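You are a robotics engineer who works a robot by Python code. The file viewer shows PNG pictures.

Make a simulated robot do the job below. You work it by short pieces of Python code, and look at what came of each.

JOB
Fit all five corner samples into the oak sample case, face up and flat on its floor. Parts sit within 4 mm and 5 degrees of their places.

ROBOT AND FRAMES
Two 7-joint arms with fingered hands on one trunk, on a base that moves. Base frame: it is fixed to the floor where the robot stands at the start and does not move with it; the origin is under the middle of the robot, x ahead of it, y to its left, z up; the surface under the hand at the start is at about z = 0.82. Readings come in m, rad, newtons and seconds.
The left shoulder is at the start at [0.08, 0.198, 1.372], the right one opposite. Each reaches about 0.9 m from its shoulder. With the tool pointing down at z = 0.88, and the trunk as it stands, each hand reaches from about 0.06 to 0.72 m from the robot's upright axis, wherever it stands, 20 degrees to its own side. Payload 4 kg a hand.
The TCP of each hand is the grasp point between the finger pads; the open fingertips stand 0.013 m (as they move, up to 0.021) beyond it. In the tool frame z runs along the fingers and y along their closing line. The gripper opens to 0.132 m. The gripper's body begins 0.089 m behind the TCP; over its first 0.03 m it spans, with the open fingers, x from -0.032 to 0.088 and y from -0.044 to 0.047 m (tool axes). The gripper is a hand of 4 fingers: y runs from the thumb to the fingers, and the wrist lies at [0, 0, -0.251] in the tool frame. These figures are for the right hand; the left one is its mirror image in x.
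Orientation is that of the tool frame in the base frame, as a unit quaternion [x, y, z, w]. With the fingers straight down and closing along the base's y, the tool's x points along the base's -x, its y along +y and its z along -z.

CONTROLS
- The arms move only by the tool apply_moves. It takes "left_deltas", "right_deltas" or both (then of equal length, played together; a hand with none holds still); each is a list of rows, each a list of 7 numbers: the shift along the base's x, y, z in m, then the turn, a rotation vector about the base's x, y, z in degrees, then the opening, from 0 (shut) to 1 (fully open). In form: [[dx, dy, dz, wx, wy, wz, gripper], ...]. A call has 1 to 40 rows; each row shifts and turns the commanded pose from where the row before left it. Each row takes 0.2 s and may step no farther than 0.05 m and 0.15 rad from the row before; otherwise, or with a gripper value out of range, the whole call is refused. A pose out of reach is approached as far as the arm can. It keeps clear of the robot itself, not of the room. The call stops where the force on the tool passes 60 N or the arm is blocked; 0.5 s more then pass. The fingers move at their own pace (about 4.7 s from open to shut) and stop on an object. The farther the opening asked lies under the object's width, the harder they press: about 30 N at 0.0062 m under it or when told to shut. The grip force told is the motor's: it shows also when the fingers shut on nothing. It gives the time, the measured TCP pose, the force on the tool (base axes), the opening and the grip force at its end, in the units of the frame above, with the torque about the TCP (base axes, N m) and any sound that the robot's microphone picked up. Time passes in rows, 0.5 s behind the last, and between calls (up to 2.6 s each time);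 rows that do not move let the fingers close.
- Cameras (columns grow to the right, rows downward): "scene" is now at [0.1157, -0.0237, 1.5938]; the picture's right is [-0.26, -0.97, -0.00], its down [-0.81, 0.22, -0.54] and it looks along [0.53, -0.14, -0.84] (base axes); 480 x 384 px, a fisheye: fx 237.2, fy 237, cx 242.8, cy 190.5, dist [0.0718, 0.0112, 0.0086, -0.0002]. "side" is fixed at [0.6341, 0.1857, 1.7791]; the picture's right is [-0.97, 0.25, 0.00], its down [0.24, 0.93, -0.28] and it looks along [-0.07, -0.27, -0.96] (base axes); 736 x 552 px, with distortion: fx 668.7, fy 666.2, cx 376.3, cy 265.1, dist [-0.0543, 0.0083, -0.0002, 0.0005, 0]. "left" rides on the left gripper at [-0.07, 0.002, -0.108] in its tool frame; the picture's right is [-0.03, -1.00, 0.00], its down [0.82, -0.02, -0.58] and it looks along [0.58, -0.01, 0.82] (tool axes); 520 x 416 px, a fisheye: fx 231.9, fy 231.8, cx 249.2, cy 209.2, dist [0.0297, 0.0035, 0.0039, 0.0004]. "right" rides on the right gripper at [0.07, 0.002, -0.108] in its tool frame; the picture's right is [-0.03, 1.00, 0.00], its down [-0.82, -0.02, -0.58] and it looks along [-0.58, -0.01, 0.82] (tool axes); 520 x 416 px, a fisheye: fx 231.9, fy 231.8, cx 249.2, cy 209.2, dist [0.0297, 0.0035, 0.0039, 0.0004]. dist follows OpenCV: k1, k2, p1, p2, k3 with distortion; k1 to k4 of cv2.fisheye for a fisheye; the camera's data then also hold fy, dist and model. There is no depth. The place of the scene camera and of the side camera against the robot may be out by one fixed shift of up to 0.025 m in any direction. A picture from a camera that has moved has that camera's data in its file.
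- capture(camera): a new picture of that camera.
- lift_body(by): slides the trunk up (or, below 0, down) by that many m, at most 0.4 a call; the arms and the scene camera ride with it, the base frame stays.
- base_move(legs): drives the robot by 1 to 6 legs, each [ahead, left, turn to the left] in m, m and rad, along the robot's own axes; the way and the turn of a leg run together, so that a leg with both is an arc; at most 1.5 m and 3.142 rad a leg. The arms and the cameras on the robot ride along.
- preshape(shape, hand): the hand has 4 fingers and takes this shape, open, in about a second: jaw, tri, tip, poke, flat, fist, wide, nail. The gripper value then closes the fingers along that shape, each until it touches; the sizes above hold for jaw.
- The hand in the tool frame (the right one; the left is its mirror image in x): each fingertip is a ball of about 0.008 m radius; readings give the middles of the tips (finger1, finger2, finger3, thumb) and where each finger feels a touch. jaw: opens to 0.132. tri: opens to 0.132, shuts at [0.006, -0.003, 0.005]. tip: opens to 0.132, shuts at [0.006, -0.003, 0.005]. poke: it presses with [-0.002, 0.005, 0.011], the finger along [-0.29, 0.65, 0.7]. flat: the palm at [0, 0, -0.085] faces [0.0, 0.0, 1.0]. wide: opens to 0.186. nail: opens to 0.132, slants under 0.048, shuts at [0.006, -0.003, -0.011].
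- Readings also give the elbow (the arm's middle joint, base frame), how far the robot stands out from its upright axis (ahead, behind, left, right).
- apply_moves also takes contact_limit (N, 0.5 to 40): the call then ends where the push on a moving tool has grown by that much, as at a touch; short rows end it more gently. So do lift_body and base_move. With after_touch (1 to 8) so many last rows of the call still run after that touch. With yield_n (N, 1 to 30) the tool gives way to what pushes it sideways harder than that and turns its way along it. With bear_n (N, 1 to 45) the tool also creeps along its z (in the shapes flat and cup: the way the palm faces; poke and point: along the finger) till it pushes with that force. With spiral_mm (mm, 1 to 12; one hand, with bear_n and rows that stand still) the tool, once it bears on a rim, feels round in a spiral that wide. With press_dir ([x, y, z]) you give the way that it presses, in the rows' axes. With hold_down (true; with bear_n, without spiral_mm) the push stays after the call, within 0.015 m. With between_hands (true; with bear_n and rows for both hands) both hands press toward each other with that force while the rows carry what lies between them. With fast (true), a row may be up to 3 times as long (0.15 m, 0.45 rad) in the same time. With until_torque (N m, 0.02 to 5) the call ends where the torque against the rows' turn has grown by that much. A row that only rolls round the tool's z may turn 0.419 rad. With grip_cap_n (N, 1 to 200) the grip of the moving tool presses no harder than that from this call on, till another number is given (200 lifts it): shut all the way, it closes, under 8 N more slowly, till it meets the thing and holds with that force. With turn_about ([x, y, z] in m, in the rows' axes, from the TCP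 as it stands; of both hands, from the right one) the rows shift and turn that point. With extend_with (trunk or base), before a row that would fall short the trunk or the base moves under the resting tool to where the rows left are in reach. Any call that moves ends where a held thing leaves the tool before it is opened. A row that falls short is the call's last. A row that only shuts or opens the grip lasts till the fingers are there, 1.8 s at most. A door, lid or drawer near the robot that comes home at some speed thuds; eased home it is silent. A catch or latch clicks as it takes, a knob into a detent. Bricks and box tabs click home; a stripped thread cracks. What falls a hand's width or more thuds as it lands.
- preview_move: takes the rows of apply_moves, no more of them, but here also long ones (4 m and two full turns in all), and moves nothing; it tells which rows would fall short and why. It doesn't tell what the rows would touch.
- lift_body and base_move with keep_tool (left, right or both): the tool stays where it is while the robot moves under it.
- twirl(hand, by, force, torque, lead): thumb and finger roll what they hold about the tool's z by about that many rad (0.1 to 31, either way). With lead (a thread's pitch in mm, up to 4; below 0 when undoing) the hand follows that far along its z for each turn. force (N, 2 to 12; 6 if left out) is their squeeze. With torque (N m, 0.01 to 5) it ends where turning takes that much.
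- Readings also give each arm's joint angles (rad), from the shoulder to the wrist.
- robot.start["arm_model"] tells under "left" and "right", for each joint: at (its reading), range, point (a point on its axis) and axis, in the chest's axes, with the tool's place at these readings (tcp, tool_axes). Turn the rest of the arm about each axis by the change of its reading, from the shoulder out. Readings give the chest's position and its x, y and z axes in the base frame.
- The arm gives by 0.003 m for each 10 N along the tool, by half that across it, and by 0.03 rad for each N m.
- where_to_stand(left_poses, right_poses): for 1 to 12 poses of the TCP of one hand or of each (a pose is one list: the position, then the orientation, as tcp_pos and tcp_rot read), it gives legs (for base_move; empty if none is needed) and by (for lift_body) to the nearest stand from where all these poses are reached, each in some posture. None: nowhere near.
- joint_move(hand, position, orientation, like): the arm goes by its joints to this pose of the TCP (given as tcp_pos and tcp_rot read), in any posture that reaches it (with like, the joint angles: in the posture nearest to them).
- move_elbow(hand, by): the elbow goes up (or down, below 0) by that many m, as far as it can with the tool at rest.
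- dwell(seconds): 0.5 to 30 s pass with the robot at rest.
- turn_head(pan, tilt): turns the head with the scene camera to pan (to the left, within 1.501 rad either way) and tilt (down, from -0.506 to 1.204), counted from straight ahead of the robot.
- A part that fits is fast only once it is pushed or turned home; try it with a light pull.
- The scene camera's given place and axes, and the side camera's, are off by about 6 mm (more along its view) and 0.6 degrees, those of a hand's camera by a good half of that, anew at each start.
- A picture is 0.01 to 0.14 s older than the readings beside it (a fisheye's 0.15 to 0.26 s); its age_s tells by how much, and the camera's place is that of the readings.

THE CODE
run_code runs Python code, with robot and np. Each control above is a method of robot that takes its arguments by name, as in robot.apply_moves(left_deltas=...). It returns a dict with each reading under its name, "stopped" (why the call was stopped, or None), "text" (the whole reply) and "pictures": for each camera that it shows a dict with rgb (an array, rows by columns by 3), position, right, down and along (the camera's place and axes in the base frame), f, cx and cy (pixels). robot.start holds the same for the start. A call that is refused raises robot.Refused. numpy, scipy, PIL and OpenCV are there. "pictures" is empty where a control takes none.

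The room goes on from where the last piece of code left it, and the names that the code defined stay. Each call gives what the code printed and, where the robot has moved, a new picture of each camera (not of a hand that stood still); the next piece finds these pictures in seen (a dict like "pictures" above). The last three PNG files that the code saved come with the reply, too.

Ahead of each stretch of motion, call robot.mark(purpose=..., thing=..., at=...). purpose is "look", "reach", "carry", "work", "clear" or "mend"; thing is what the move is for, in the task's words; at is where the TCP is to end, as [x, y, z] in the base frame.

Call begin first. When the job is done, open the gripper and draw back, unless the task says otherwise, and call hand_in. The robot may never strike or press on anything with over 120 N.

Request:
begin()

```text
The code runs in /workdir/runs/start0.
time_s: 0.0
left_tcp_pos: [0.3656, 0.1327, 0.9871]
left_tcp_rot: [-0.001, 1.0, 0.0, 0.001]
left_contact_force: [-0.6, -0.3, -0.4]
left_moment: [0.01, -0.01, -0.03]
left_gripper_width: 0.1317
left_grasp_force: 0.1
left_shape: jaw
left_fingertips: [[-0.0184, 0.0739, 0.0055], [0.0179, 0.074, 0.0044], [0.0183, -0.0741, 0.0048], [-0.0179, -0.0739, 0.0051]]
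left_joint angles: [-0.225, -0.86, 1.471, 1.384, 2.032, 2.655, -2.456]
left_elbow: [0.077, 0.1987, 1.1452]
right_tcp_pos: [0.3591, -0.4806, 1.0314]
right_tcp_rot: [0.0, 1.0, 0.0, 0.0]
right_contact_force: [0.9, 0.8, -0.2]
right_moment: [-0.01, 0.0, 0.04]
right_gripper_width: 0.1318
right_grasp_force: 0.0
right_shape: jaw
right_fingertips: [[0.0176, 0.0739, 0.0049], [-0.0182, 0.0742, 0.0044], [-0.0181, -0.0733, 0.0054], [0.0187, -0.0742, 0.005]]
right_joint angles: [0.792, -0.342, 1.456, 0.948, 1.847, 2.861, -0.517]
right_elbow: [0.1559, -0.2734, 1.1698]
trunk travel left (down, up): [-0.781, 0.059]
robot x, y, heading: [-0.0033, 0.0027, -0.002]
stands out: [0.46, 0.275, 0.289, 0.563]
chest position: [0.0021, -0.002, 1.3726]
chest axes: [[1.0, 0.0, -0.0011], [0.0, 1.0, 0.0008], [0.0011, -0.0008, 1.0]]
head pan, tilt: [-0.262, 0.995]
at 0 s; pictures: scene, right, left, side
```

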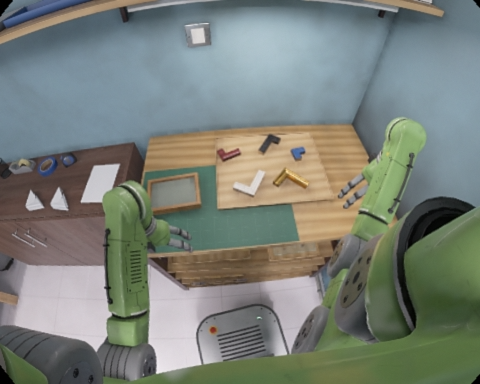

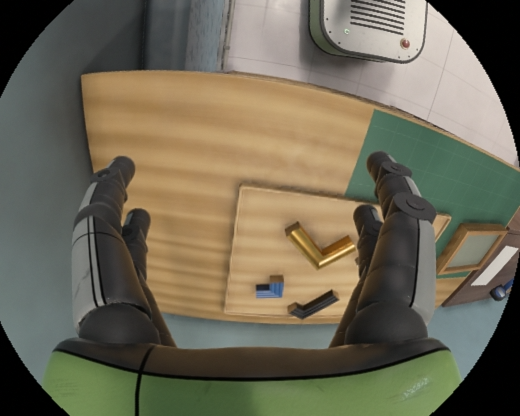

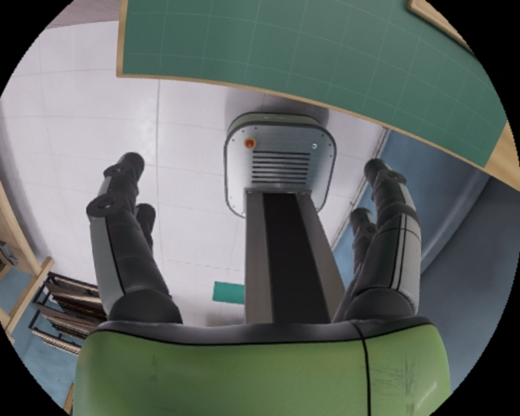

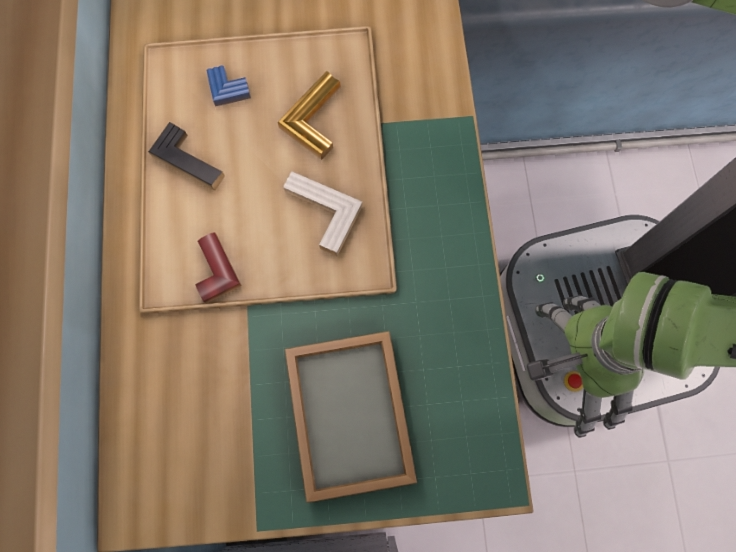

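```python
import cv2, os
from PIL import Image
S=robot.start
print(S.keys())
for k,p in S['pictures'].items():
    print(k,{a:(b if a!='rgb' else b.shape) for a,b in p.items()})
def crop(img,x0,y0,x1,y1,s,name):
    c=cv2.resize(img[y0:y1,x0:x1],None,fx=s,fy=s,interpolation=cv2.INTER_CUBIC)
    Image.fromarray(c).save(name)
side=S['pictures']['side']['rgb']
crop(side,130,20,410,320,4,'a.png')
crop(side,270,315,440,515,6,'b.png')
crop(S['pictures']['scene']['rgb'],135,120,345,230,6,'c.png')
print(S['arm_model'])
```

```text
dict_keys(['stopped', 'text', 'time_s', 'left_tcp_pos', 'left_tcp_rot', 'left_contact_force', 'left_moment', 'left_gripper_width', 'left_grasp_force', 'left_shape', 'left_fingertips', 'left_joint angles', 'left_elbow', 'right_tcp_pos', 'right_tcp_rot', 'right_contact_force', 'right_moment', 'right_gripper_width', 'right_grasp_force', 'right_shape', 'right_fingertips', 'right_joint angles', 'right_elbow', 'trunk travel left (down, up)', 'robot x, y, heading', 'stands out', 'chest position', 'chest axes', 'head pan, tilt', 'pictures', 'arm_model'])
scene {'position': array([ 0.1157, -0.0237,  1.5938]), 'right': array([-2.588e-01, -9.659e-01, -4.000e-04]), 'down': array([-0.8108,  0.2175, -0.5434]), 'along': array([ 0.525 , -0.1403, -0.8395]), 'f': 237.2, 'cx': 242.8, 'cy': 190.5, 'fy': 237.0, 'dist': array([ 0.0718,  0.0112,  0.0086, -0.0002]), 'model': 'fisheye', 'age_s': 0.215, 'rgb': (384, 480, 3)}
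right {'position': array([ 0.2904, -0.4775,  1.1401]), 'right': array([ 2.530e-02,  9.997e-01, -7.000e-04]), 'down': array([ 0.8163, -0.0203,  0.5772]), 'along': array([ 0.577 , -0.0152, -0.8166]), 'f': 231.9, 'cx': 249.2, 'cy': 209.2, 'fy': 231.8, 'dist': array([0.0297, 0.0035, 0.0039, 0.0004]), 'model': 'fisheye', 'age_s': 0.227, 'rgb': (416, 520, 3)}
left {'position': array([0.4352, 0.1341, 1.0958]), 'right': array([ 2.550e-02, -9.997e-01, -3.000e-04]), 'down': array([-0.8155, -0.021 ,  0.5784]), 'along': array([-0.5782, -0.0146, -0.8158]), 'f': 231.9, 'cx': 249.2, 'cy': 209.2, 'fy': 231.8, 'dist': array([0.0297, 0.0035, 0.0039, 0.0004]), 'model': 'fisheye', 'age_s': 0.238, 'rgb': (416, 520, 3)}
side {'position': array([0.6341, 0.1857, 1.7791]), 'right': array([-0.9693,  0.2457,  0.    ]), 'down': array([ 0.2362,  0.9318, -0.2757]), 'along': array([-0.0678, -0.2673, -0.9612]), 'f': 668.7, 'cx': 376.3, 'cy': 265.1, 'fy': 666.2, 'dist': array([-0.0543,  0.0083, -0.0002,  0.0005,  0.    ]), 'model': 'radial', 'age_s': 0.12, 'rgb': (552, 736, 3)}
{'left': {'at': [-0.22427, -0.85975, 1.47184, 1.38457, 2.03191, 2.65499, -2.45638], 'range': [[-1.8675, 1.8675], [-1.15192, 2.16421], [-0.45379, 1.65806], [0.03491, 2.56563], [-2.86234, 2.86234], [-2.86234, 2.86234], [-3.00197, 3.00197]], 'point': [[0.0783, 0.1986, 0.1001], [0.0784, 0.1986, 0.0001], [-0.0455, 0.2268, -0.1097], [0.0775, 0.1987, -0.2263], [0.1787, 0.1756, -0.2186], [0.3628, 0.1336, -0.1326], [0.3629, 0.1335, -0.2026]], 'axis': [[-0.0011, 0.0008, 1.0], [-0.2224, -0.975, 0.0005], [-0.2224, -0.975, 0.0005], [-0.2224, -0.975, 0.0005], [-0.8873, 0.2022, -0.4144], [-0.6713, 0.5486, 0.4983], [-0.0017, 0.0013, 1.0]], 'slides': [False, False, False, False, False, False, False], 'tcp': [0.3632, 0.1333, -0.384], 'tool_axes':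 [[-1.0, 0.0, -0.0017], [0.0, 1.0, -0.0013], [0.0017, -0.0013, -1.0]]}, 'right': {'at': [0.7922, -0.34278, 1.45595, 0.94754, 1.84708, 2.8599, -0.51592], 'range': [[-1.8675, 1.8675], [-1.15192, 2.16421], [-0.45379, 1.65806], [0.03491, 2.56563], [-2.86234, 2.86234], [-2.86234, 2.86234], [-3.00197, 3.00197]], 'point': [[0.0783, -0.1964, 0.1004], [0.0784, -0.1965, 0.0004], [0.039, -0.1564, -0.1579], [0.156, -0.275, -0.1995], [0.2284, -0.3484, -0.1852], [0.3569, -0.4787, -0.0873], [0.357, -0.4788, -0.1573]], 'axis': [[0.0011, -0.0008, -1.0], [-0.7119, -0.7023, -0.0003], [-0.7119, -0.7023, -0.0003], [-0.7119, -0.7023, -0.0003], [0.6191, -0.6278, 0.4718], [0.754, -0.4277, -0.4985], [0.0016, -0.0011, -1.0]], 'slides': [False, False, False, False, False, False, False], 'tcp': [0.3573, -0.4789, -0.3387], 'tool_axes': [[-1.0, 0.0, -0.0016], [0.0, 1.0, -0.0011], [0.0016, -0.0011, -1.0]]}}
at 0 s; pictures: a.png, b.png, c.png
```

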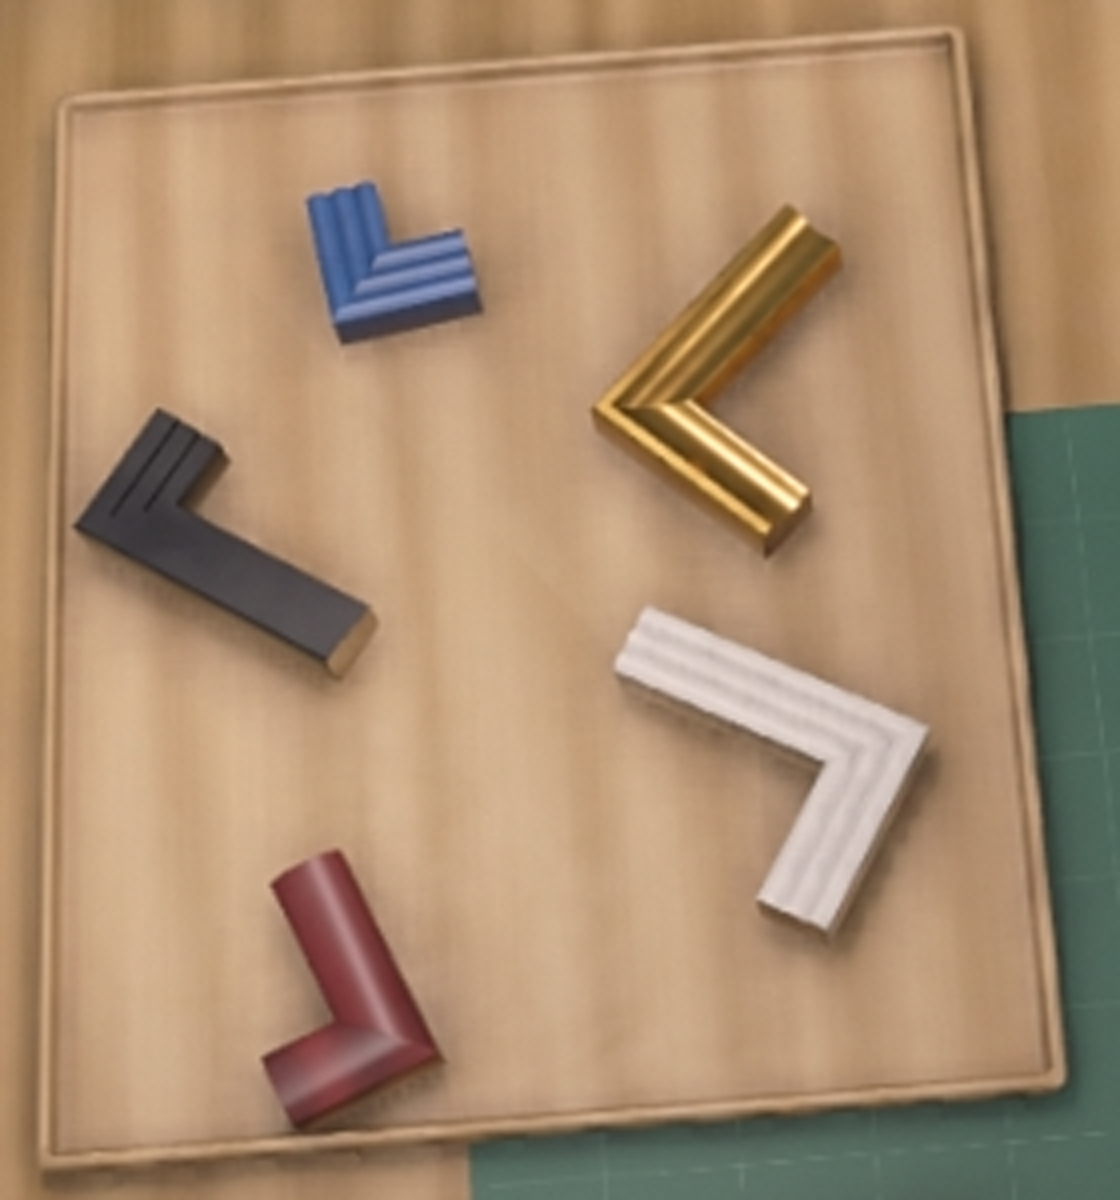

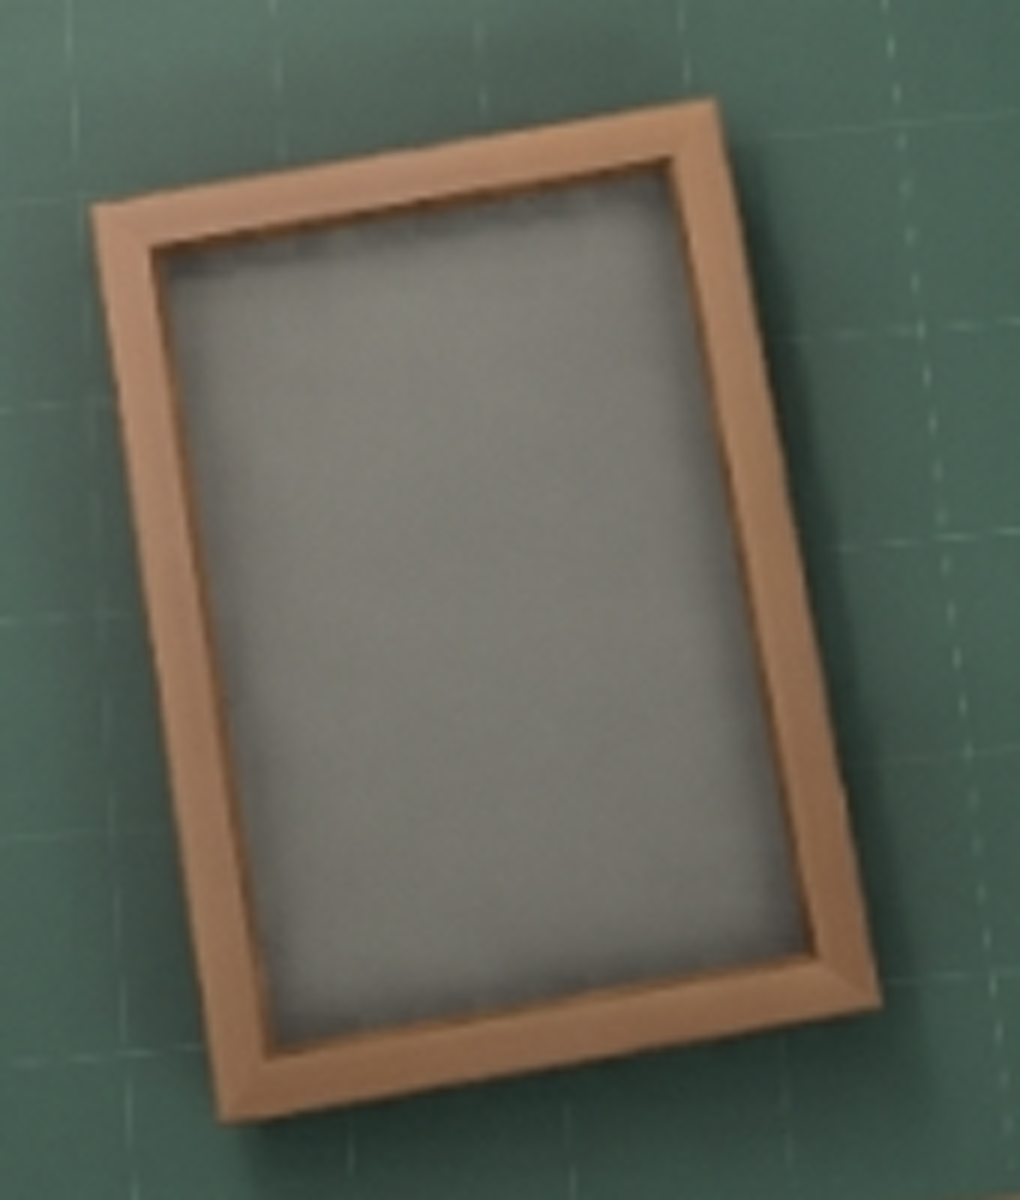

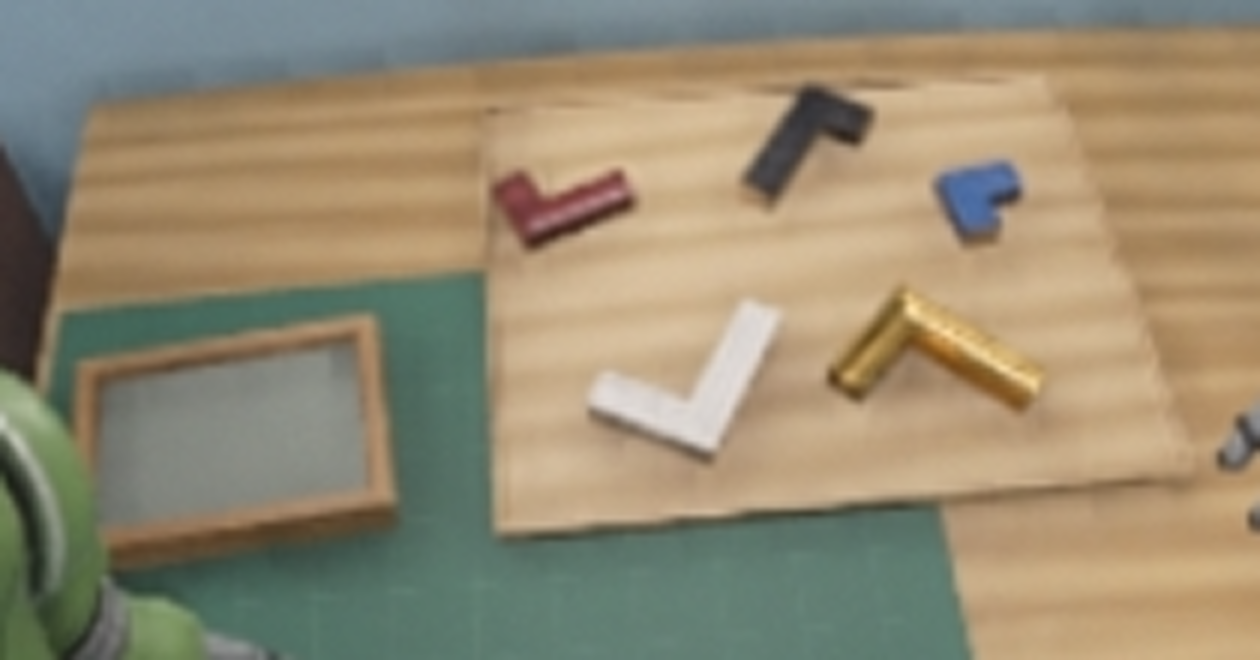

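```python
def K(c): return np.array([[c['f'],0,c['cx']],[0,c['fy'],c['cy']],[0,0,1.]])
def Rc(c):
    R=np.stack([c['right'],c['down'],c['along']],1).astype(float)
    u,_,v=np.linalg.svd(R); return u@v
def proj(c,P):
    P=np.asarray(P,float).reshape(-1,3); q=(P-c['position'])@Rc(c)
    d=np.asarray(c['dist'],float)
    if c['model']=='fisheye':
        r=np.hypot(q[:,0],q[:,1]); th=np.arctan2(r,q[:,2])
        td=th*(1+d[0]*th**2+d[1]*th**4+d[2]*th**6+d[3]*th**8)
        x=q[:,0]*td/np.maximum(r,1e-12); y=q[:,1]*td/np.maximum(r,1e-12)
    else:
        a=q[:,0]/q[:,2]; b=q[:,1]/q[:,2]; r2=a*a+b*b
        k=1+d[0]*r2+d[1]*r2*r2+d[4]*r2**3
        x=a*k+2*d[2]*a*b+d[3]*(r2+2*a*a); y=b*k+d[2]*(r2+2*b*b)+2*d[3]*a*b
    return np.stack([c['f']*x+c['cx'],c['fy']*y+c['cy']],1)
def ray(c,uv):
    uv=np.asarray(uv,float).reshape(-1,1,2)
    if c['model']=='fisheye': n=cv2.fisheye.undistortPoints(uv,K(c),np.asarray(c['dist'],float))
    else: n=cv2.undistortPoints(uv,K(c),np.asarray(c['dist'],float))
    n=np.c_[n.reshape(-1,2),np.ones(len(uv))]@Rc(c).T
    return n/np.linalg.norm(n,axis=1,keepdims=True)
def back(c,uv,z):
    d=ray(c,uv); t=(z-c['position'][2])/d[:,2]
    return c['position']+d*t[:,None]
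def tri(obs):
    A=np.zeros((3,3));b=np.zeros(3)
    for c,uv in obs:
        d=ray(c,uv)[0];M=np.eye(3)-np.outer(d,d);A+=M;b+=M@c['position']
    P=np.linalg.solve(A,b)
    return P,[np.round(proj(c,P)[0]-uv,1) for c,uv in obs]
def avg(cam,n=8):
    ps=[robot.capture(camera=cam)['pictures'][cam] for _ in range(n)]
    c=dict(ps[-1]); c['rgb']=np.mean([p['rgb'].astype(float) for p in ps],0).round().astype(np.uint8); return c
def ortho(c,x0,x1,y0,y1,z,res=0.0005):
    # picture up = +x, left=+y
    xs=np.arange(x1,x0,-res); ys=np.arange(y1,y0,-res)
    X,Y=np.meshgrid(xs,ys,indexing='ij')
    uv=proj(c,np.stack([X.ravel(),Y.ravel(),np.full(X.size,z)],1)).astype(np.float32)
    return cv2.remap(c['rgb'],uv[:,0].reshape(X.shape),uv[:,1].reshape(X.shape),cv2.INTER_CUBIC)
side0=avg('side');scene0=avg('scene');right0=avg('right');left0=avg('left')
np.set_printoptions(precision=4,suppress=True)
Image.fromarray(ortho(side0,0.4,0.95,-0.5,0.3,0.84,0.0006)).save('a.png')
Image.fromarray(ortho(scene0,0.4,0.95,-0.5,0.3,0.84,0.0006)).save('b.png')
Image.fromarray(ortho(right0,0.4,0.95,-0.5,0.3,0.84,0.0006)).save('c.png')
f=lambda p:(np.array(p)+.5)/6-.5+[270,315]
for q in ([(152,248),(672,155),(817,953),(266,1060)],[(90,205),(716,97),(882,1004),(220,1123)]):
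    P=back(side0,f(q),0.845);print(P,np.linalg.norm(P-np.roll(P,1,0),axis=1))
print(robot.capture(camera='side')['text'])
```

```text
[[0.7114 0.0268 0.845 ]
 [0.5883 0.0352 0.845 ]
 [0.6017 0.2183 0.845 ]
 [0.7262 0.2106 0.845 ]] [0.1844 0.1235 0.1836 0.1248]
[[0.7234 0.0133 0.845 ]
 [0.5748 0.0243 0.845 ]
 [0.5905 0.2325 0.845 ]
 [0.7391 0.2212 0.845 ]] [0.2085 0.149  0.2088 0.1491]
taken
at 0 s; pictures: a.png, b.png, c.png
```

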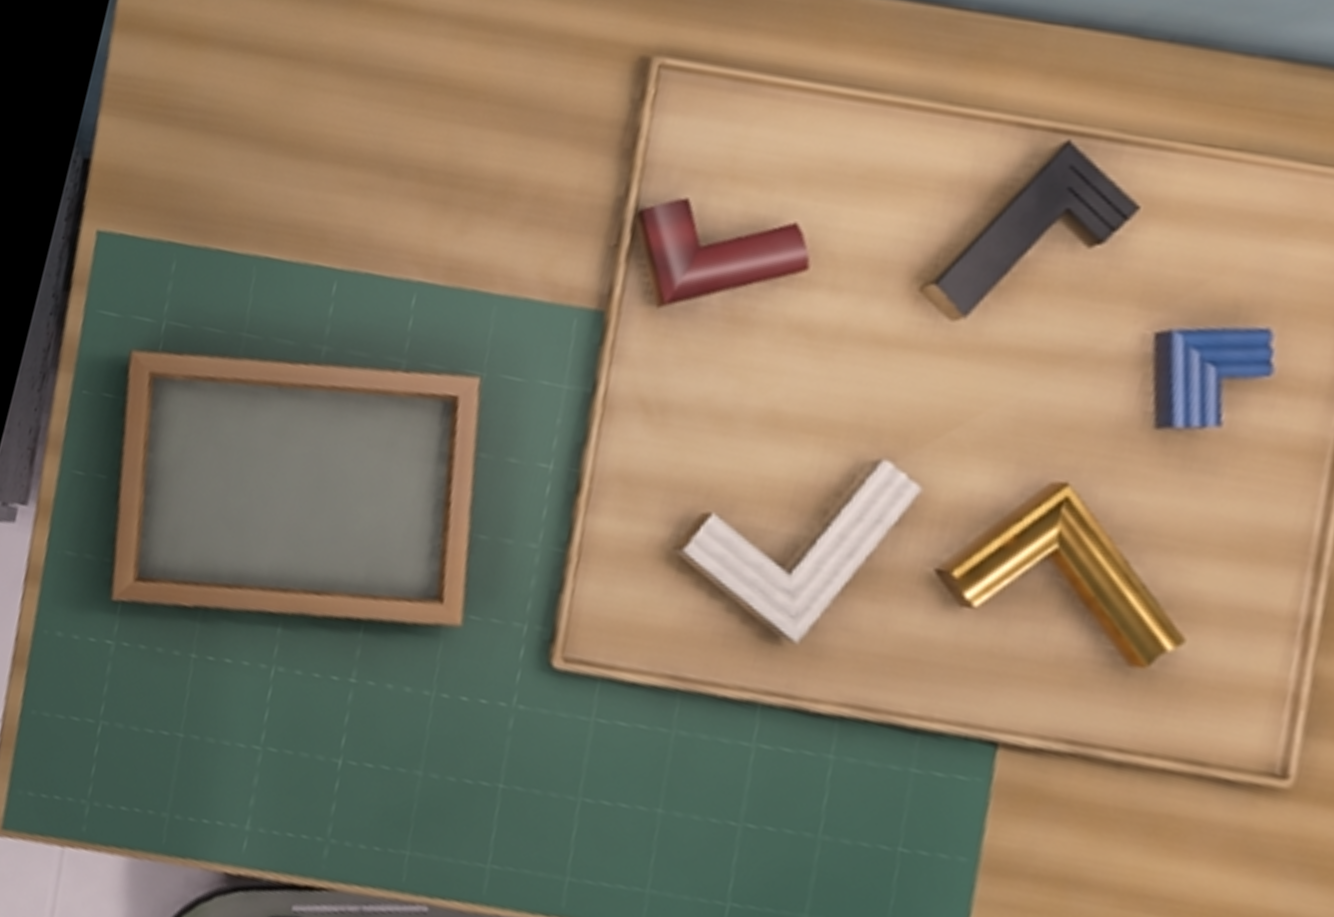

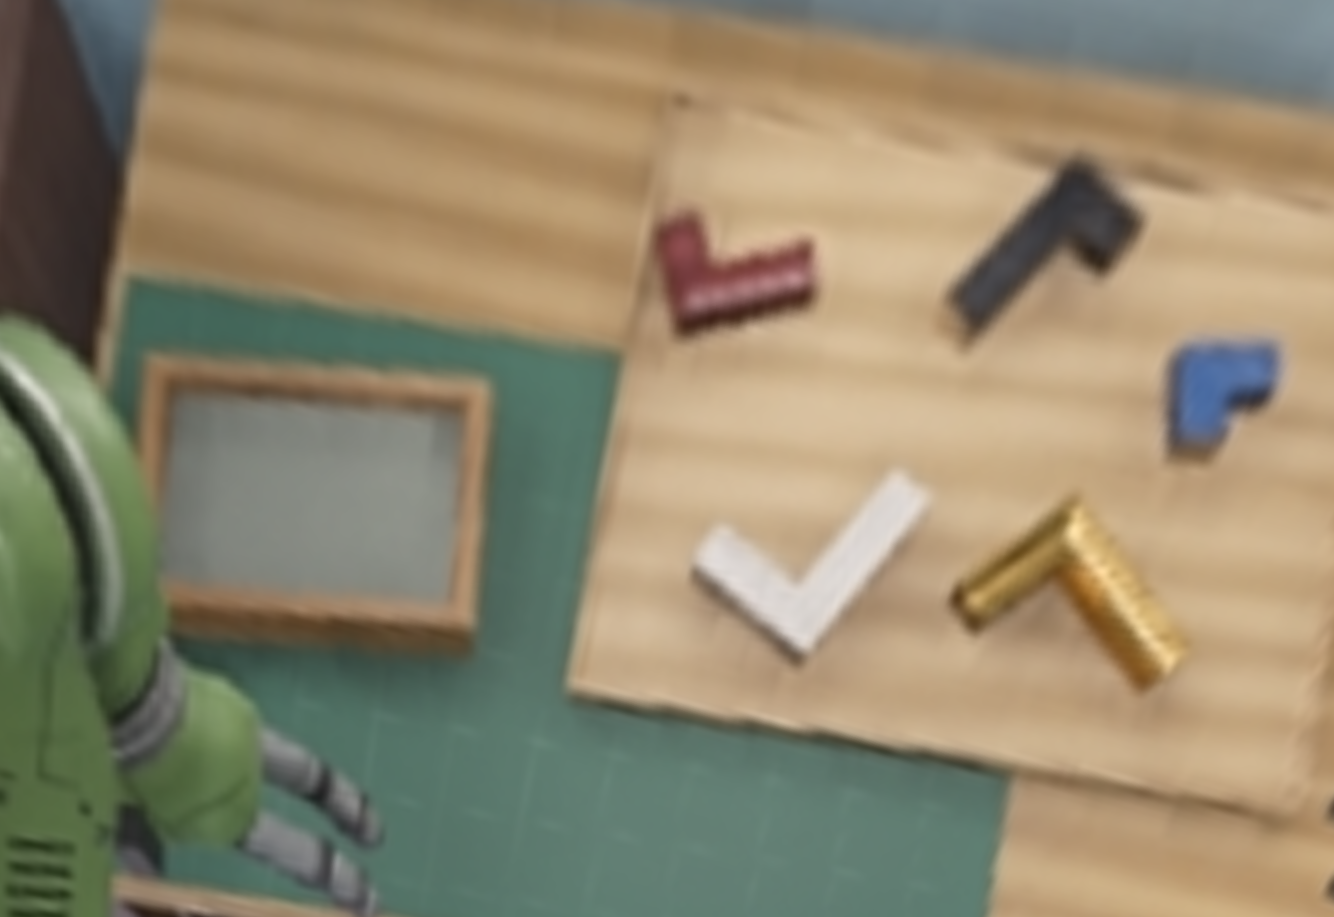

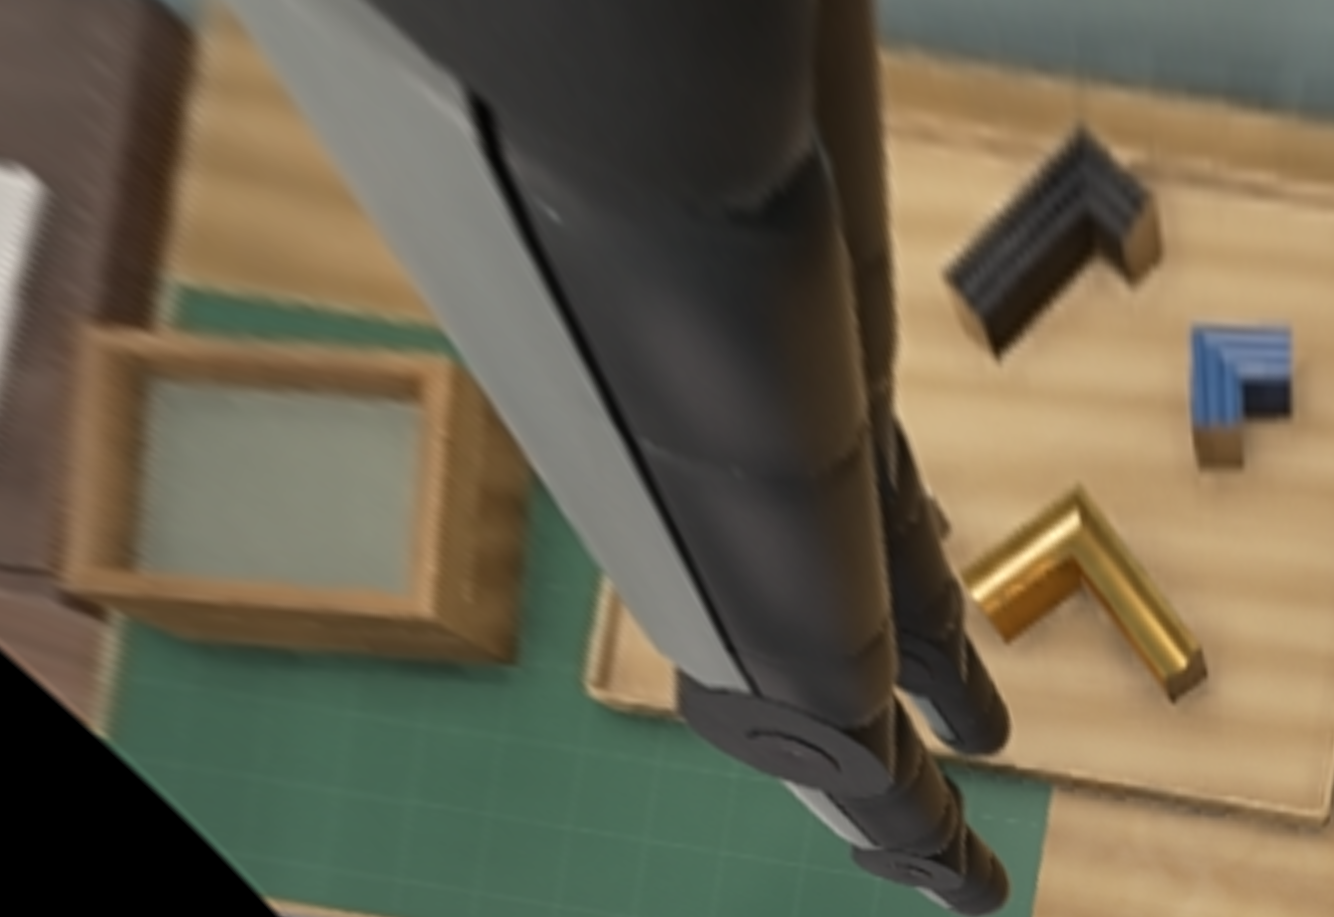

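```python
# piece frame: origin in the middle of the corner cell, long arm along +u, short arm along s*v
PC={'white':(4,3,1),'gold':(4,3,-1),'black':(4,2,1),'red':(3,2,1),'blue':(2,2,1)}
def cells(n):
    a,b,s=PC[n]; return [(i,0) for i in range(a)]+[(0,s*j) for j in range(1,b)]
def rot(c,k):
    for _ in range(k%4): c=[(-y,x) for x,y in c]
    return c
NX,NY=4,6
sols=[]
def rec(i,used,pl):
    if i==5: sols.append(dict(pl));return
    n=list(PC)[i]
    for k in range(4):
        for x in range(NX):
            for y in range(NY):
                c={(x+a,y+b) for a,b in rot(cells(n),k)}
                if all(0<=a<NX and 0<=b<NY for a,b in c) and not c&used: rec(i+1,used|c,pl+[(n,(x,y,k))])
rec(0,set(),[])
ch={'white':'W','gold':'G','black':'K','red':'R','blue':'b'}
for i,s in enumerate(sols):
    g={}
    for n,(x,y,k) in s.items():
        for a,b in rot(cells(n),k): g[x+a,y+b]=ch[n]
    print(i,s)
    for x in range(NX-1,-1,-1): print('   ',' '.join(g[x,y] for y in range(NY-1,-1,-1)))
crop(right0['rgb'],215,175,375,330,7,'a.png')
crop(right0['rgb'],420,195,520,295,10,'b.png')
crop(side0['rgb'],510,260,720,450,5,'c.png')
```

```text
0 {'white': (3, 0, 1), 'gold': (0, 5, 0), 'black': (2, 4, 3), 'red': (1, 2, 1), 'blue': (0, 1, 3)}
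    G K W W W W
    G K K K K W
    G R R R b W
    G G G R b b
1 {'white': (0, 5, 3), 'gold': (3, 0, 2), 'black': (1, 1, 1), 'red': (2, 3, 3), 'blue': (3, 4, 1)}
    b b R G G G
    W b R R R G
    W K K K K G
    W W W W K G
at 0 s; pictures: a.png, b.png, c.png
```

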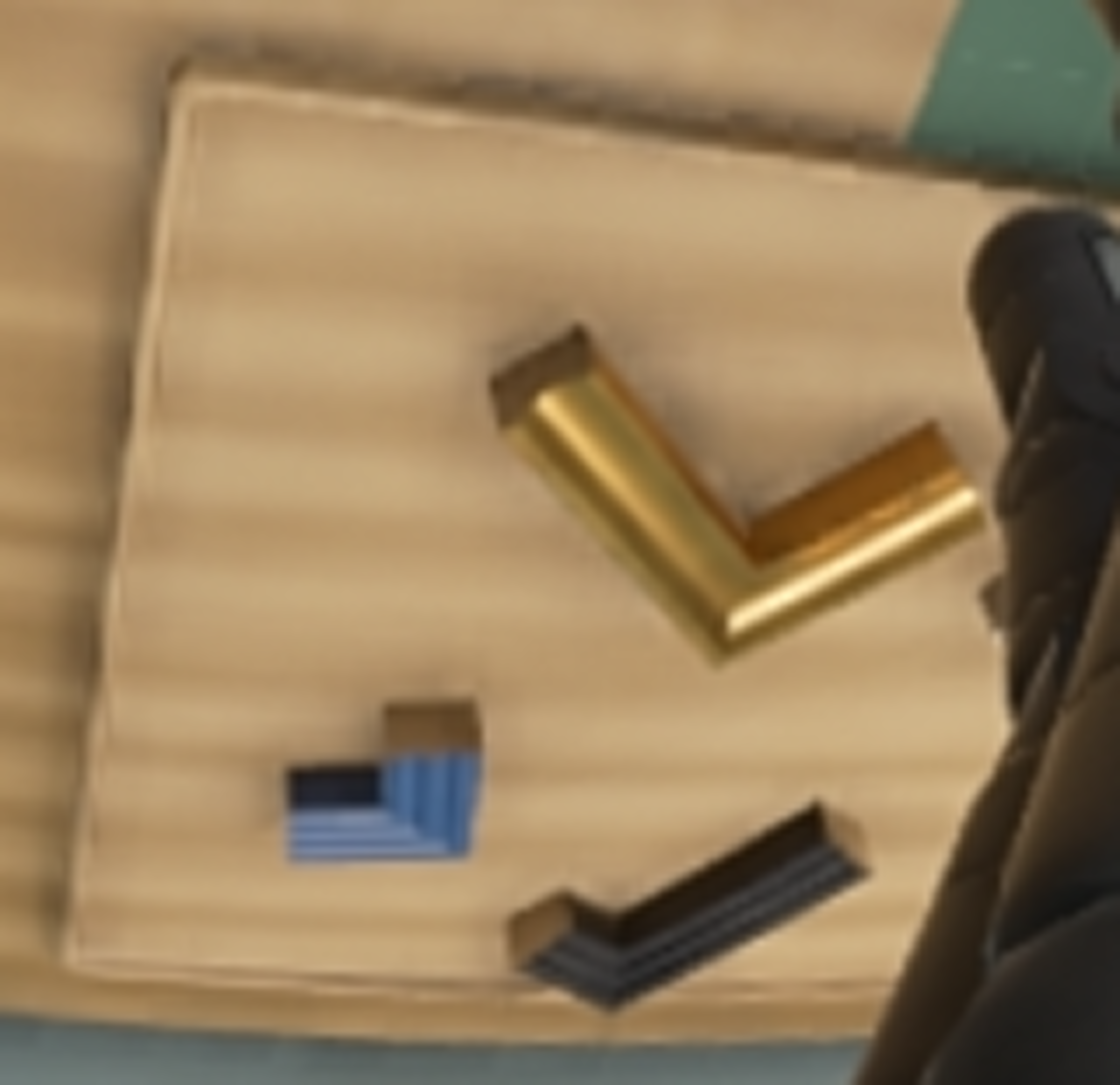

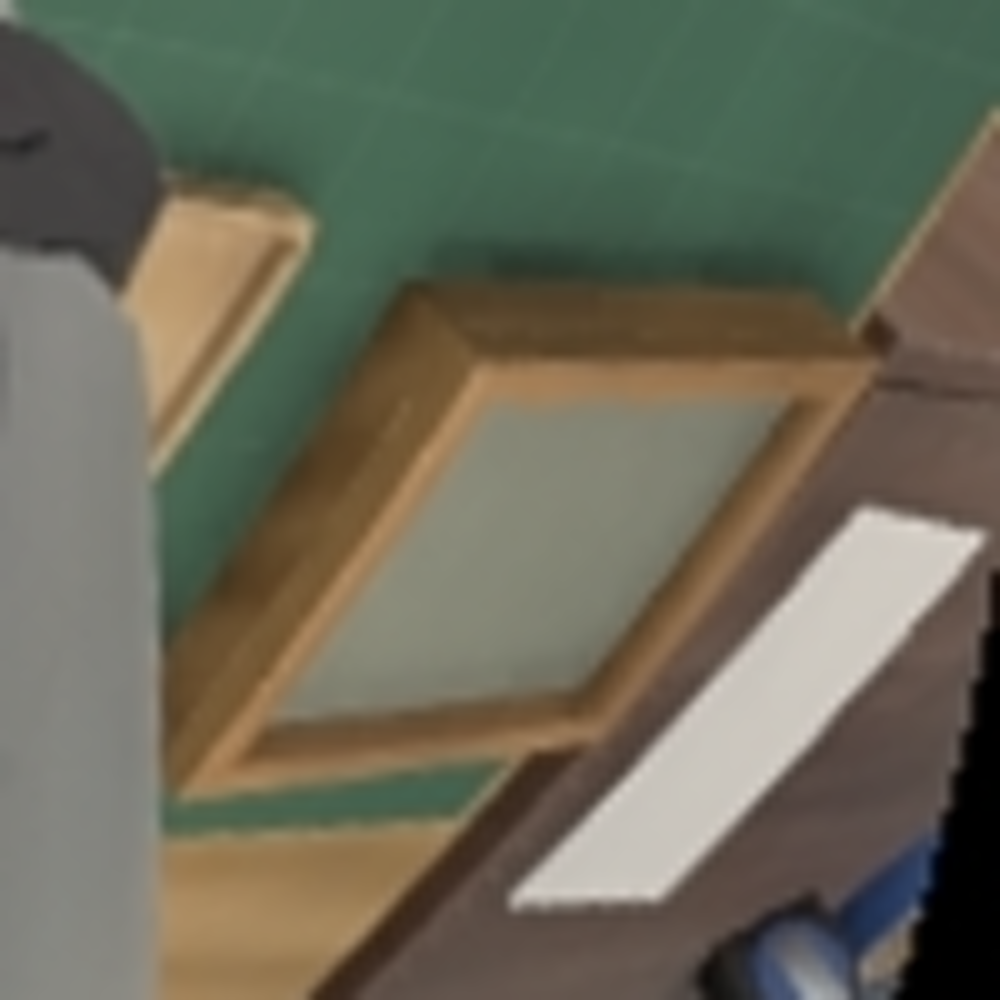

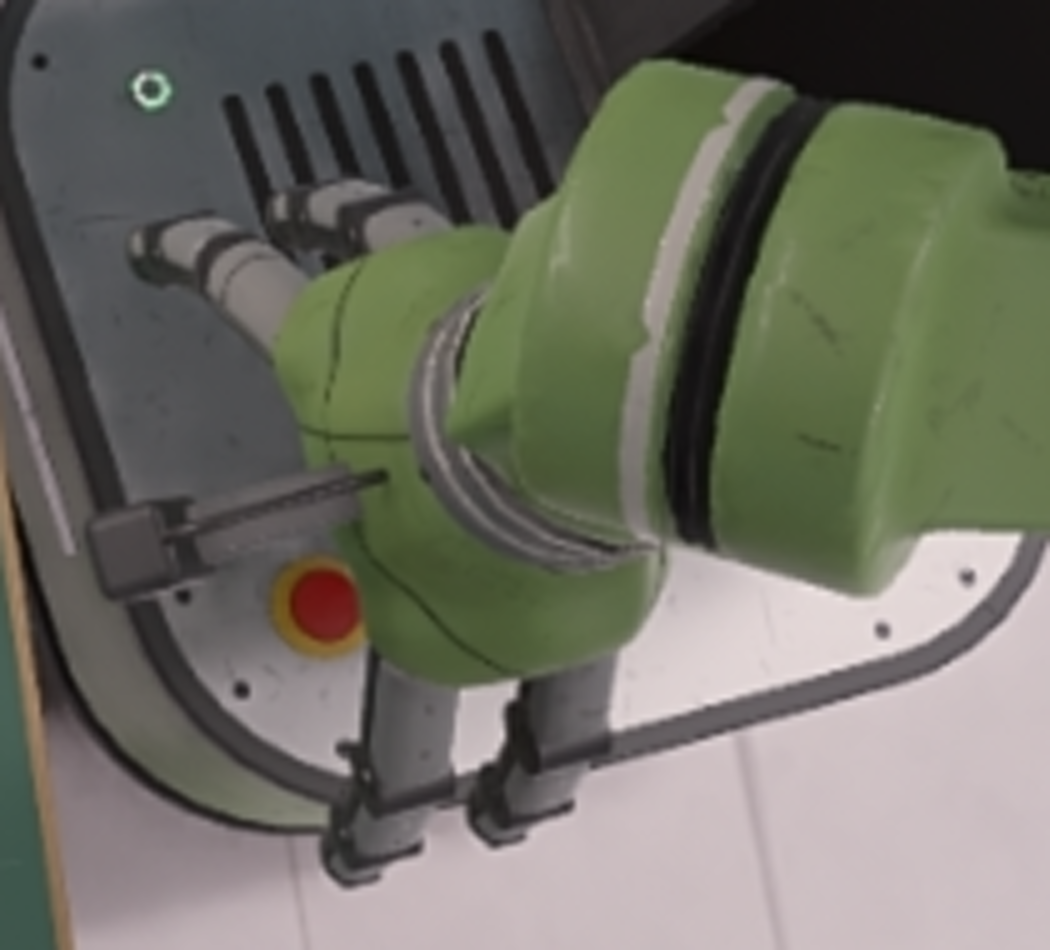

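```python
from scipy.optimize import least_squares
from scipy.spatial.transform import Rotation as Rot
def unc(x0,y0,s): return lambda u,v:(np.array([u,v])+.5)/s-.5+[x0,y0]
def ort(c): return lambda u,v: proj(c,[0.95-v*0.0006,0.3-u*0.0006,0.84])[0]
par={}; sig={}
def addp(n,v,s): par[n]=np.array(v,float); sig[n]=np.ones(len(v))*np.array(s,float)
addp('side',[0]*6,[.015]*3+[.01]*3); addp('scene',[0]*6,[.015]*3+[.01]*3)
addp('right',[0]*6,[.0025]*3+[.005]*3); addp('left',[0]*6,[.0025]*3+[.005]*3)
def corr(c,name,P=None):
    P=P or par; e=P[name]; R=Rc(c); d=dict(c)
    d['position']=c['position']+R@e[:3]; R2=R@Rot.from_rotvec(e[3:]).as_matrix()
    d['right'],d['down'],d['along']=R2.T; return d
addp('case',[0.65,0.12,np.radians(-4)],[1,1,1])
addp('cdim',[0.124,0.184,0.149,0.209],.05) # inner x, inner y, outer x, outer y
addp('z',[0.82,0.826,0.85,0.835,0.833],[.01,.05,.05,.05,.05]) # mat, tray floor, rim, case floor, tray rim
addp('pd',[0.030,0.028,0.022,0.020],.05) # pitch,width,h outer, h inner
o2=lambda u,v:[0.95-v*0.0006-0.01,0.3-u*0.0006]
addp('white',o2(793,603)+[np.radians(-40)],1);addp('gold',o2(1063,520)+[np.radians(-144)],1)
addp('black',o2(1070,178)+[np.radians(136)],1);addp('red',o2(680,273)+[np.radians(-76)],1);addp('blue',o2(1195,353)+[np.radians(181)],1)
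addp('tray',[0.55,-0.03,0.9,-0.09,0.83,-0.53,0.48,-0.47],1)
addp('mat',[0.37,-0.27,0.81,0.24,0.45,0.31],1)
def W(pose,u,v,z):
    c,s=np.cos(pose[2]),np.sin(pose[2]); return np.array([pose[0]+c*u-s*v,pose[1]+s*u+c*v,z])
def outline(n,P=None):
    P=P or par; a,b,s=PC[n]; p,w=P['pd'][:2]; h=w/2
    return {'O':(-h,-s*h),'LO':((a-1)*p+h,-s*h),'LI':((a-1)*p+h,s*h),'I':(h,s*h),'SI':(h,s*((b-1)*p+h)),'SO':(-h,s*((b-1)*p+h))}
def pp(n,k,top):
    def f(P):
        u,v=outline(n,P)[k]; return W(P[n],u,v,P['z'][1]+top*(P['pd'][2] if 'O' in k else P['pd'][3]))
    return f
def cp(sx,sy,outer,zi): return lambda P:W(P['case'],sx*P['cdim'][2*outer]/2,sy*P['cdim'][2*outer+1]/2,P['z'][zi])
def tp(i): return lambda P:np.r_[P['tray'][2*i:2*i+2],P['z'][4]]
def mp(i): return lambda P:np.r_[P['mat'][2*i:2*i+2],P['z'][0]]
OB=[]
def ob(c,nm,g,L,s=0.5):
    for f,u,v in L: OB.append((c,nm,f,g(u,v),s))
ob(right0,'right',unc(215,175,7),[(pp('blue','LI',0),384,703),(pp('blue','LO',0),475,700),(pp('blue','LI',1),384,757),(pp('blue','LO',1),481,752),(pp('blue','SI',0),287,768),(pp('blue','SI',1),287,812),(pp('blue','SO',1),288,862),(pp('blue','O',1),470,857),
 (pp('gold','LO',0),488,378),(pp('gold','LI',0),582,323),(pp('gold','LO',1),500,432),(pp('gold','LI',1),598,365),(pp('gold','I',0),750,515),(pp('gold','SI',0),935,420),(pp('gold','O',1),720,668),
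 (pp('black','LI',0),820,800),(pp('black','LO',1),868,872),(pp('black','SI',0),565,890),(pp('black','SO',0),505,925),(pp('black','SO',1),517,970),(pp('black','O',1),612,1010),(tp(3),175,82),(tp(2),62,965)])
ob(right0,'right',unc(420,195,10),[(cp(-1,-1,1,2),478,360),(cp(-1,1,1,2),878,358),(cp(1,1,1,2),600,738),(cp(1,-1,1,2),178,798),(cp(-1,-1,1,0),410,283),(cp(-1,1,1,0),808,293),(cp(1,1,0,3),577,692),(tp(0),318,222)])
ob(right0,'right',ort(right0),[(mp(1),176,283)],1)
ob(right0,'right',unc(0,0,1),[(mp(0),373.5,110)],1)
ob(side0,'side',unc(130,20,4),[(tp(2),60,97),(tp(3),962,27),(tp(0),1066,1085),(tp(1),40,1165),
 (pp('blue','O',0),342,345),(pp('blue','LO',0),484,310),(pp('blue','O',1),335,316),(pp('blue','SO',1),306,198),(pp('blue','SI',1),375,181),(pp('blue','LI',1),462,228),
 (pp('black','SO',1),159,406),(pp('black','LO',1),327,660),(pp('black','LO',0),338,681),(pp('black','LI',0),381,620),(pp('black','SI',0),230,456),
 (pp('gold','LO',1),791,203),(pp('gold','O',1),591,409),(pp('gold','SO',0),768,556),(pp('gold','SI',0),815,507),(pp('gold','LI',0),843,263),
 (pp('white','O',1),931,729),(pp('white','LO',1),648,604),(pp('white','LI',1),613,665),(pp('white','I',1),824,762),(pp('white','SI',1),757,899),(pp('white','SO',1),830,932),
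 (pp('red','O',1),441,1055),(pp('red','LO',1),340,848),(pp('red','LI',1),271,884),(pp('red','SI',1),262,1059),(pp('red','SO',1),295,1124),(pp('red','I',1),333,1022)])
ob(side0,'side',unc(270,315,6),[(cp(1,-1,0,2),152,248),(cp(-1,-1,0,2),672,155),(cp(-1,1,0,2),817,953),(cp(1,1,0,2),266,1060),(cp(1,-1,1,2),90,205),(cp(-1,-1,1,2),716,97),(cp(-1,1,1,2),882,1004),(cp(1,1,1,2),220,1123)])
ob(side0,'side',unc(0,0,1),[(mp(0),472,116.5),(mp(1),257,530.5),(mp(2),533,512)],1)
ob(left0,'left',unc(0,0,1),[(mp(0),485,166),(mp(2),117,76)],1)
ob(scene0,'scene',ort(scene0),[(cp(1,-1,1,2),492,380),(cp(1,1,1,2),148,354),(cp(-1,-1,1,0),472,652),(tp(0),566,692),(mp(1),126,275),(pp('white','LO',1),934,497),(pp('white','LI',1),900,468),(pp('white','SI',1),720,524),(pp('gold','O',1),1076,494),(pp('black','O',1),1080,153),(pp('blue','SO',1),1282,342)],0.7)
def solve(free,resf,prior=None,loss='soft_l1'):
    prior=prior or {}
    x0=np.concatenate([par[n] for n in free]); idx=np.cumsum([0]+[len(par[n]) for n in free])
    def unp(x):
        P=dict(par)
        for i,n in enumerate(free): P[n]=x[idx[i]:idx[i+1]]
        return P
    m=np.concatenate([prior.get(n,par[n]) for n in free]); s=np.concatenate([sig[n] for n in free])
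    r=least_squares(lambda x:np.r_[resf(unp(x)),(x-m)/s],x0,loss=loss,f_scale=2,x_scale=1e-3)
    par.update(unp(r.x)); sd=np.sqrt(np.diag(np.linalg.pinv(r.jac.T@r.jac)))
    return {n:sd[idx[i]:idx[i+1]] for i,n in enumerate(free)},r
PR={n:np.zeros(6) for n in('side','scene','left','right')}
def ptres(P): return np.concatenate([(proj(corr(c,nm,P),f(P))[0]-uv)/s for c,nm,f,uv,s in OB])
sd,r=solve(list(par),ptres,PR)
for n in par: print(n,par[n],sd[n])
print(np.sqrt(np.mean(r.fun**2)),np.abs(r.fun).max())
```

```text
side [ 0.0074 -0.0076  0.0064  0.0097  0.0018  0.    ] [0.005  0.0061 0.0056 0.0048 0.0045 0.0034]
scene [ 0.0092  0.0029 -0.0082  0.0011 -0.0014 -0.0014] [0.0071 0.0075 0.0057 0.0076 0.0069 0.0047]
right [-0.0003 -0.0006  0.0026  0.0042 -0.0018 -0.0025] [0.0024 0.0021 0.0024 0.0028 0.0028 0.003 ]
left [-0.0007  0.0015 -0.0015 -0.0009 -0.0011  0.0038] [0.0024 0.0023 0.0022 0.0048 0.0044 0.0044]
case [ 0.6435  0.1082 -0.0753] [0.0032 0.0036 0.004 ]
cdim [0.123  0.1821 0.1474 0.2063] [0.0012 0.0015 0.0012 0.0016]
z [0.8215 0.8275 0.8516 0.8411 0.8316] [0.0034 0.0033 0.0034 0.004  0.0034]
pd [0.03   0.0283 0.0185 0.018 ] [0.0002 0.0003 0.0006 0.0008]
white [ 0.571  -0.1883 -0.6868] [0.0027 0.0025 0.0067]
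gold [ 0.6264 -0.3497 -2.4968] [0.003  0.0024 0.0057]
black [ 0.8307 -0.3547  2.3842] [0.0041 0.0028 0.0067]
red [ 0.7696 -0.1216 -1.3292] [0.0037 0.003  0.0083]
blue [ 0.7238 -0.4311  3.1562] [0.0036 0.0027 0.009 ]
tray [ 0.5355 -0.0475  0.9043 -0.1097  0.8313 -0.5586  0.4624 -0.4975] [0.0027 0.0029 0.0046 0.0033 0.0044 0.0035 0.0026 0.0027]
mat [ 0.3433 -0.3003  0.8004  0.2265  0.4335  0.2952] [0.0023 0.0025 0.0043 0.0046 0.0027 0.0044]
0.6060111359556856 2.28414160957459
at 0 s; pictures: none, as the robot has not moved
```

```python
SOL=sols[1]
def quat(psi): return (Rot.from_euler('z',psi)*Rot.from_quat([0,1,0,0])).as_quat()
def target(n,P=None):
    P=P or par; x,y,k=SOL[n]; p=P['pd'][0]
    q=W(P['case'],(x-1.5)*p,(y-2.5)*p,0); return np.array([q[0],q[1],P['case'][2]+k*np.pi/2])
wrap=lambda a:(a+np.pi)%(2*np.pi)-np.pi
GR={'white':(0.047,0,0),'gold':(0.047,0,np.pi),'black':(0.047,0,np.pi),'red':(0.046,0,0),'blue':(0.015,0.015,np.pi/4+np.pi)}
def gpose(n,pose,z):
    u,v,a=GR[n]; return W(pose,u,v,z),wrap(pose[2]+a)
poses=[]
for n in PC:
    for ps,z in((par[n],0.85),(target(n),0.87)):
        p,a=gpose(n,ps,z); poses.append(list(p)+list(quat(a))); print(n,p,np.degrees(a).round(1))
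r=robot.where_to_stand(right_poses=poses);print(r)
sc=corr(scene0,'scene');lc=corr(left0,'left');rc=corr(right0,'right');sdc=corr(side0,'side')
print('cabinet foot',back(sc,[(190,289),(245,283),(310,276)],0))
print('estop',tri([(sc,(213,330.5)),(lc,(249.5,143)),(sdc,(574.5,381))]))
for z in(0.1,0.2,0.3): print(z,back(lc,[(280,114)],z),back(sc,[(237,305)],z),back(sdc,[(512,340)],z))
crop(scene0['rgb'],130,210,350,384,5,'a.png')
```

```text
white [ 0.6074 -0.2181  0.85  ] -39.3
white [0.6007 0.1394 0.87  ] -94.3
gold [ 0.5888 -0.3779  0.85  ] 36.9
gold [0.6358 0.0336 0.87  ] -4.3
black [ 0.7966 -0.3224  0.85  ] -43.4
black [0.6287 0.1113 0.87  ] -94.3
red [ 0.7806 -0.1662  0.85  ] -76.2
red [0.6561 0.0761 0.87  ] -94.3
blue [ 0.709  -0.4463  0.85  ] 45.8
blue [0.6779 0.1657 0.87  ] -49.3
{'stopped': None, 'text': 'legs: [[0.075, 0.0, 0.0], [0.0, 0.0, 0.524]]\nby: -0.2', 'legs': [[0.075, 0.0, 0.0], [0.0, 0.0, 0.524]], 'by': -0.2, 'pictures': {}}
cabinet foot [[ 0.4465  0.2426  0.    ]
 [ 0.3996 -0.1225  0.    ]
 [ 0.3202 -0.56    0.    ]]
estop (array([0.1438, 0.1224, 0.2569]), [array([-0.1,  0. ]), array([1.1, 0.1]), array([0.3, 1.6])])
0.1 [[ 0.2282 -0.0024  0.1   ]] [[ 0.2619 -0.0347  0.1   ]] [[ 0.2145 -0.0259  0.1   ]]
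0.2 [[0.2489 0.0113 0.2   ]] [[ 0.2515 -0.0345  0.2   ]] [[ 0.239  -0.0137  0.2   ]]
0.3 [[0.2696 0.0251 0.3   ]] [[ 0.2412 -0.0342  0.3   ]] [[ 0.2635 -0.0014  0.3   ]]
at 0 s; pictures: scene, side, a.png
```

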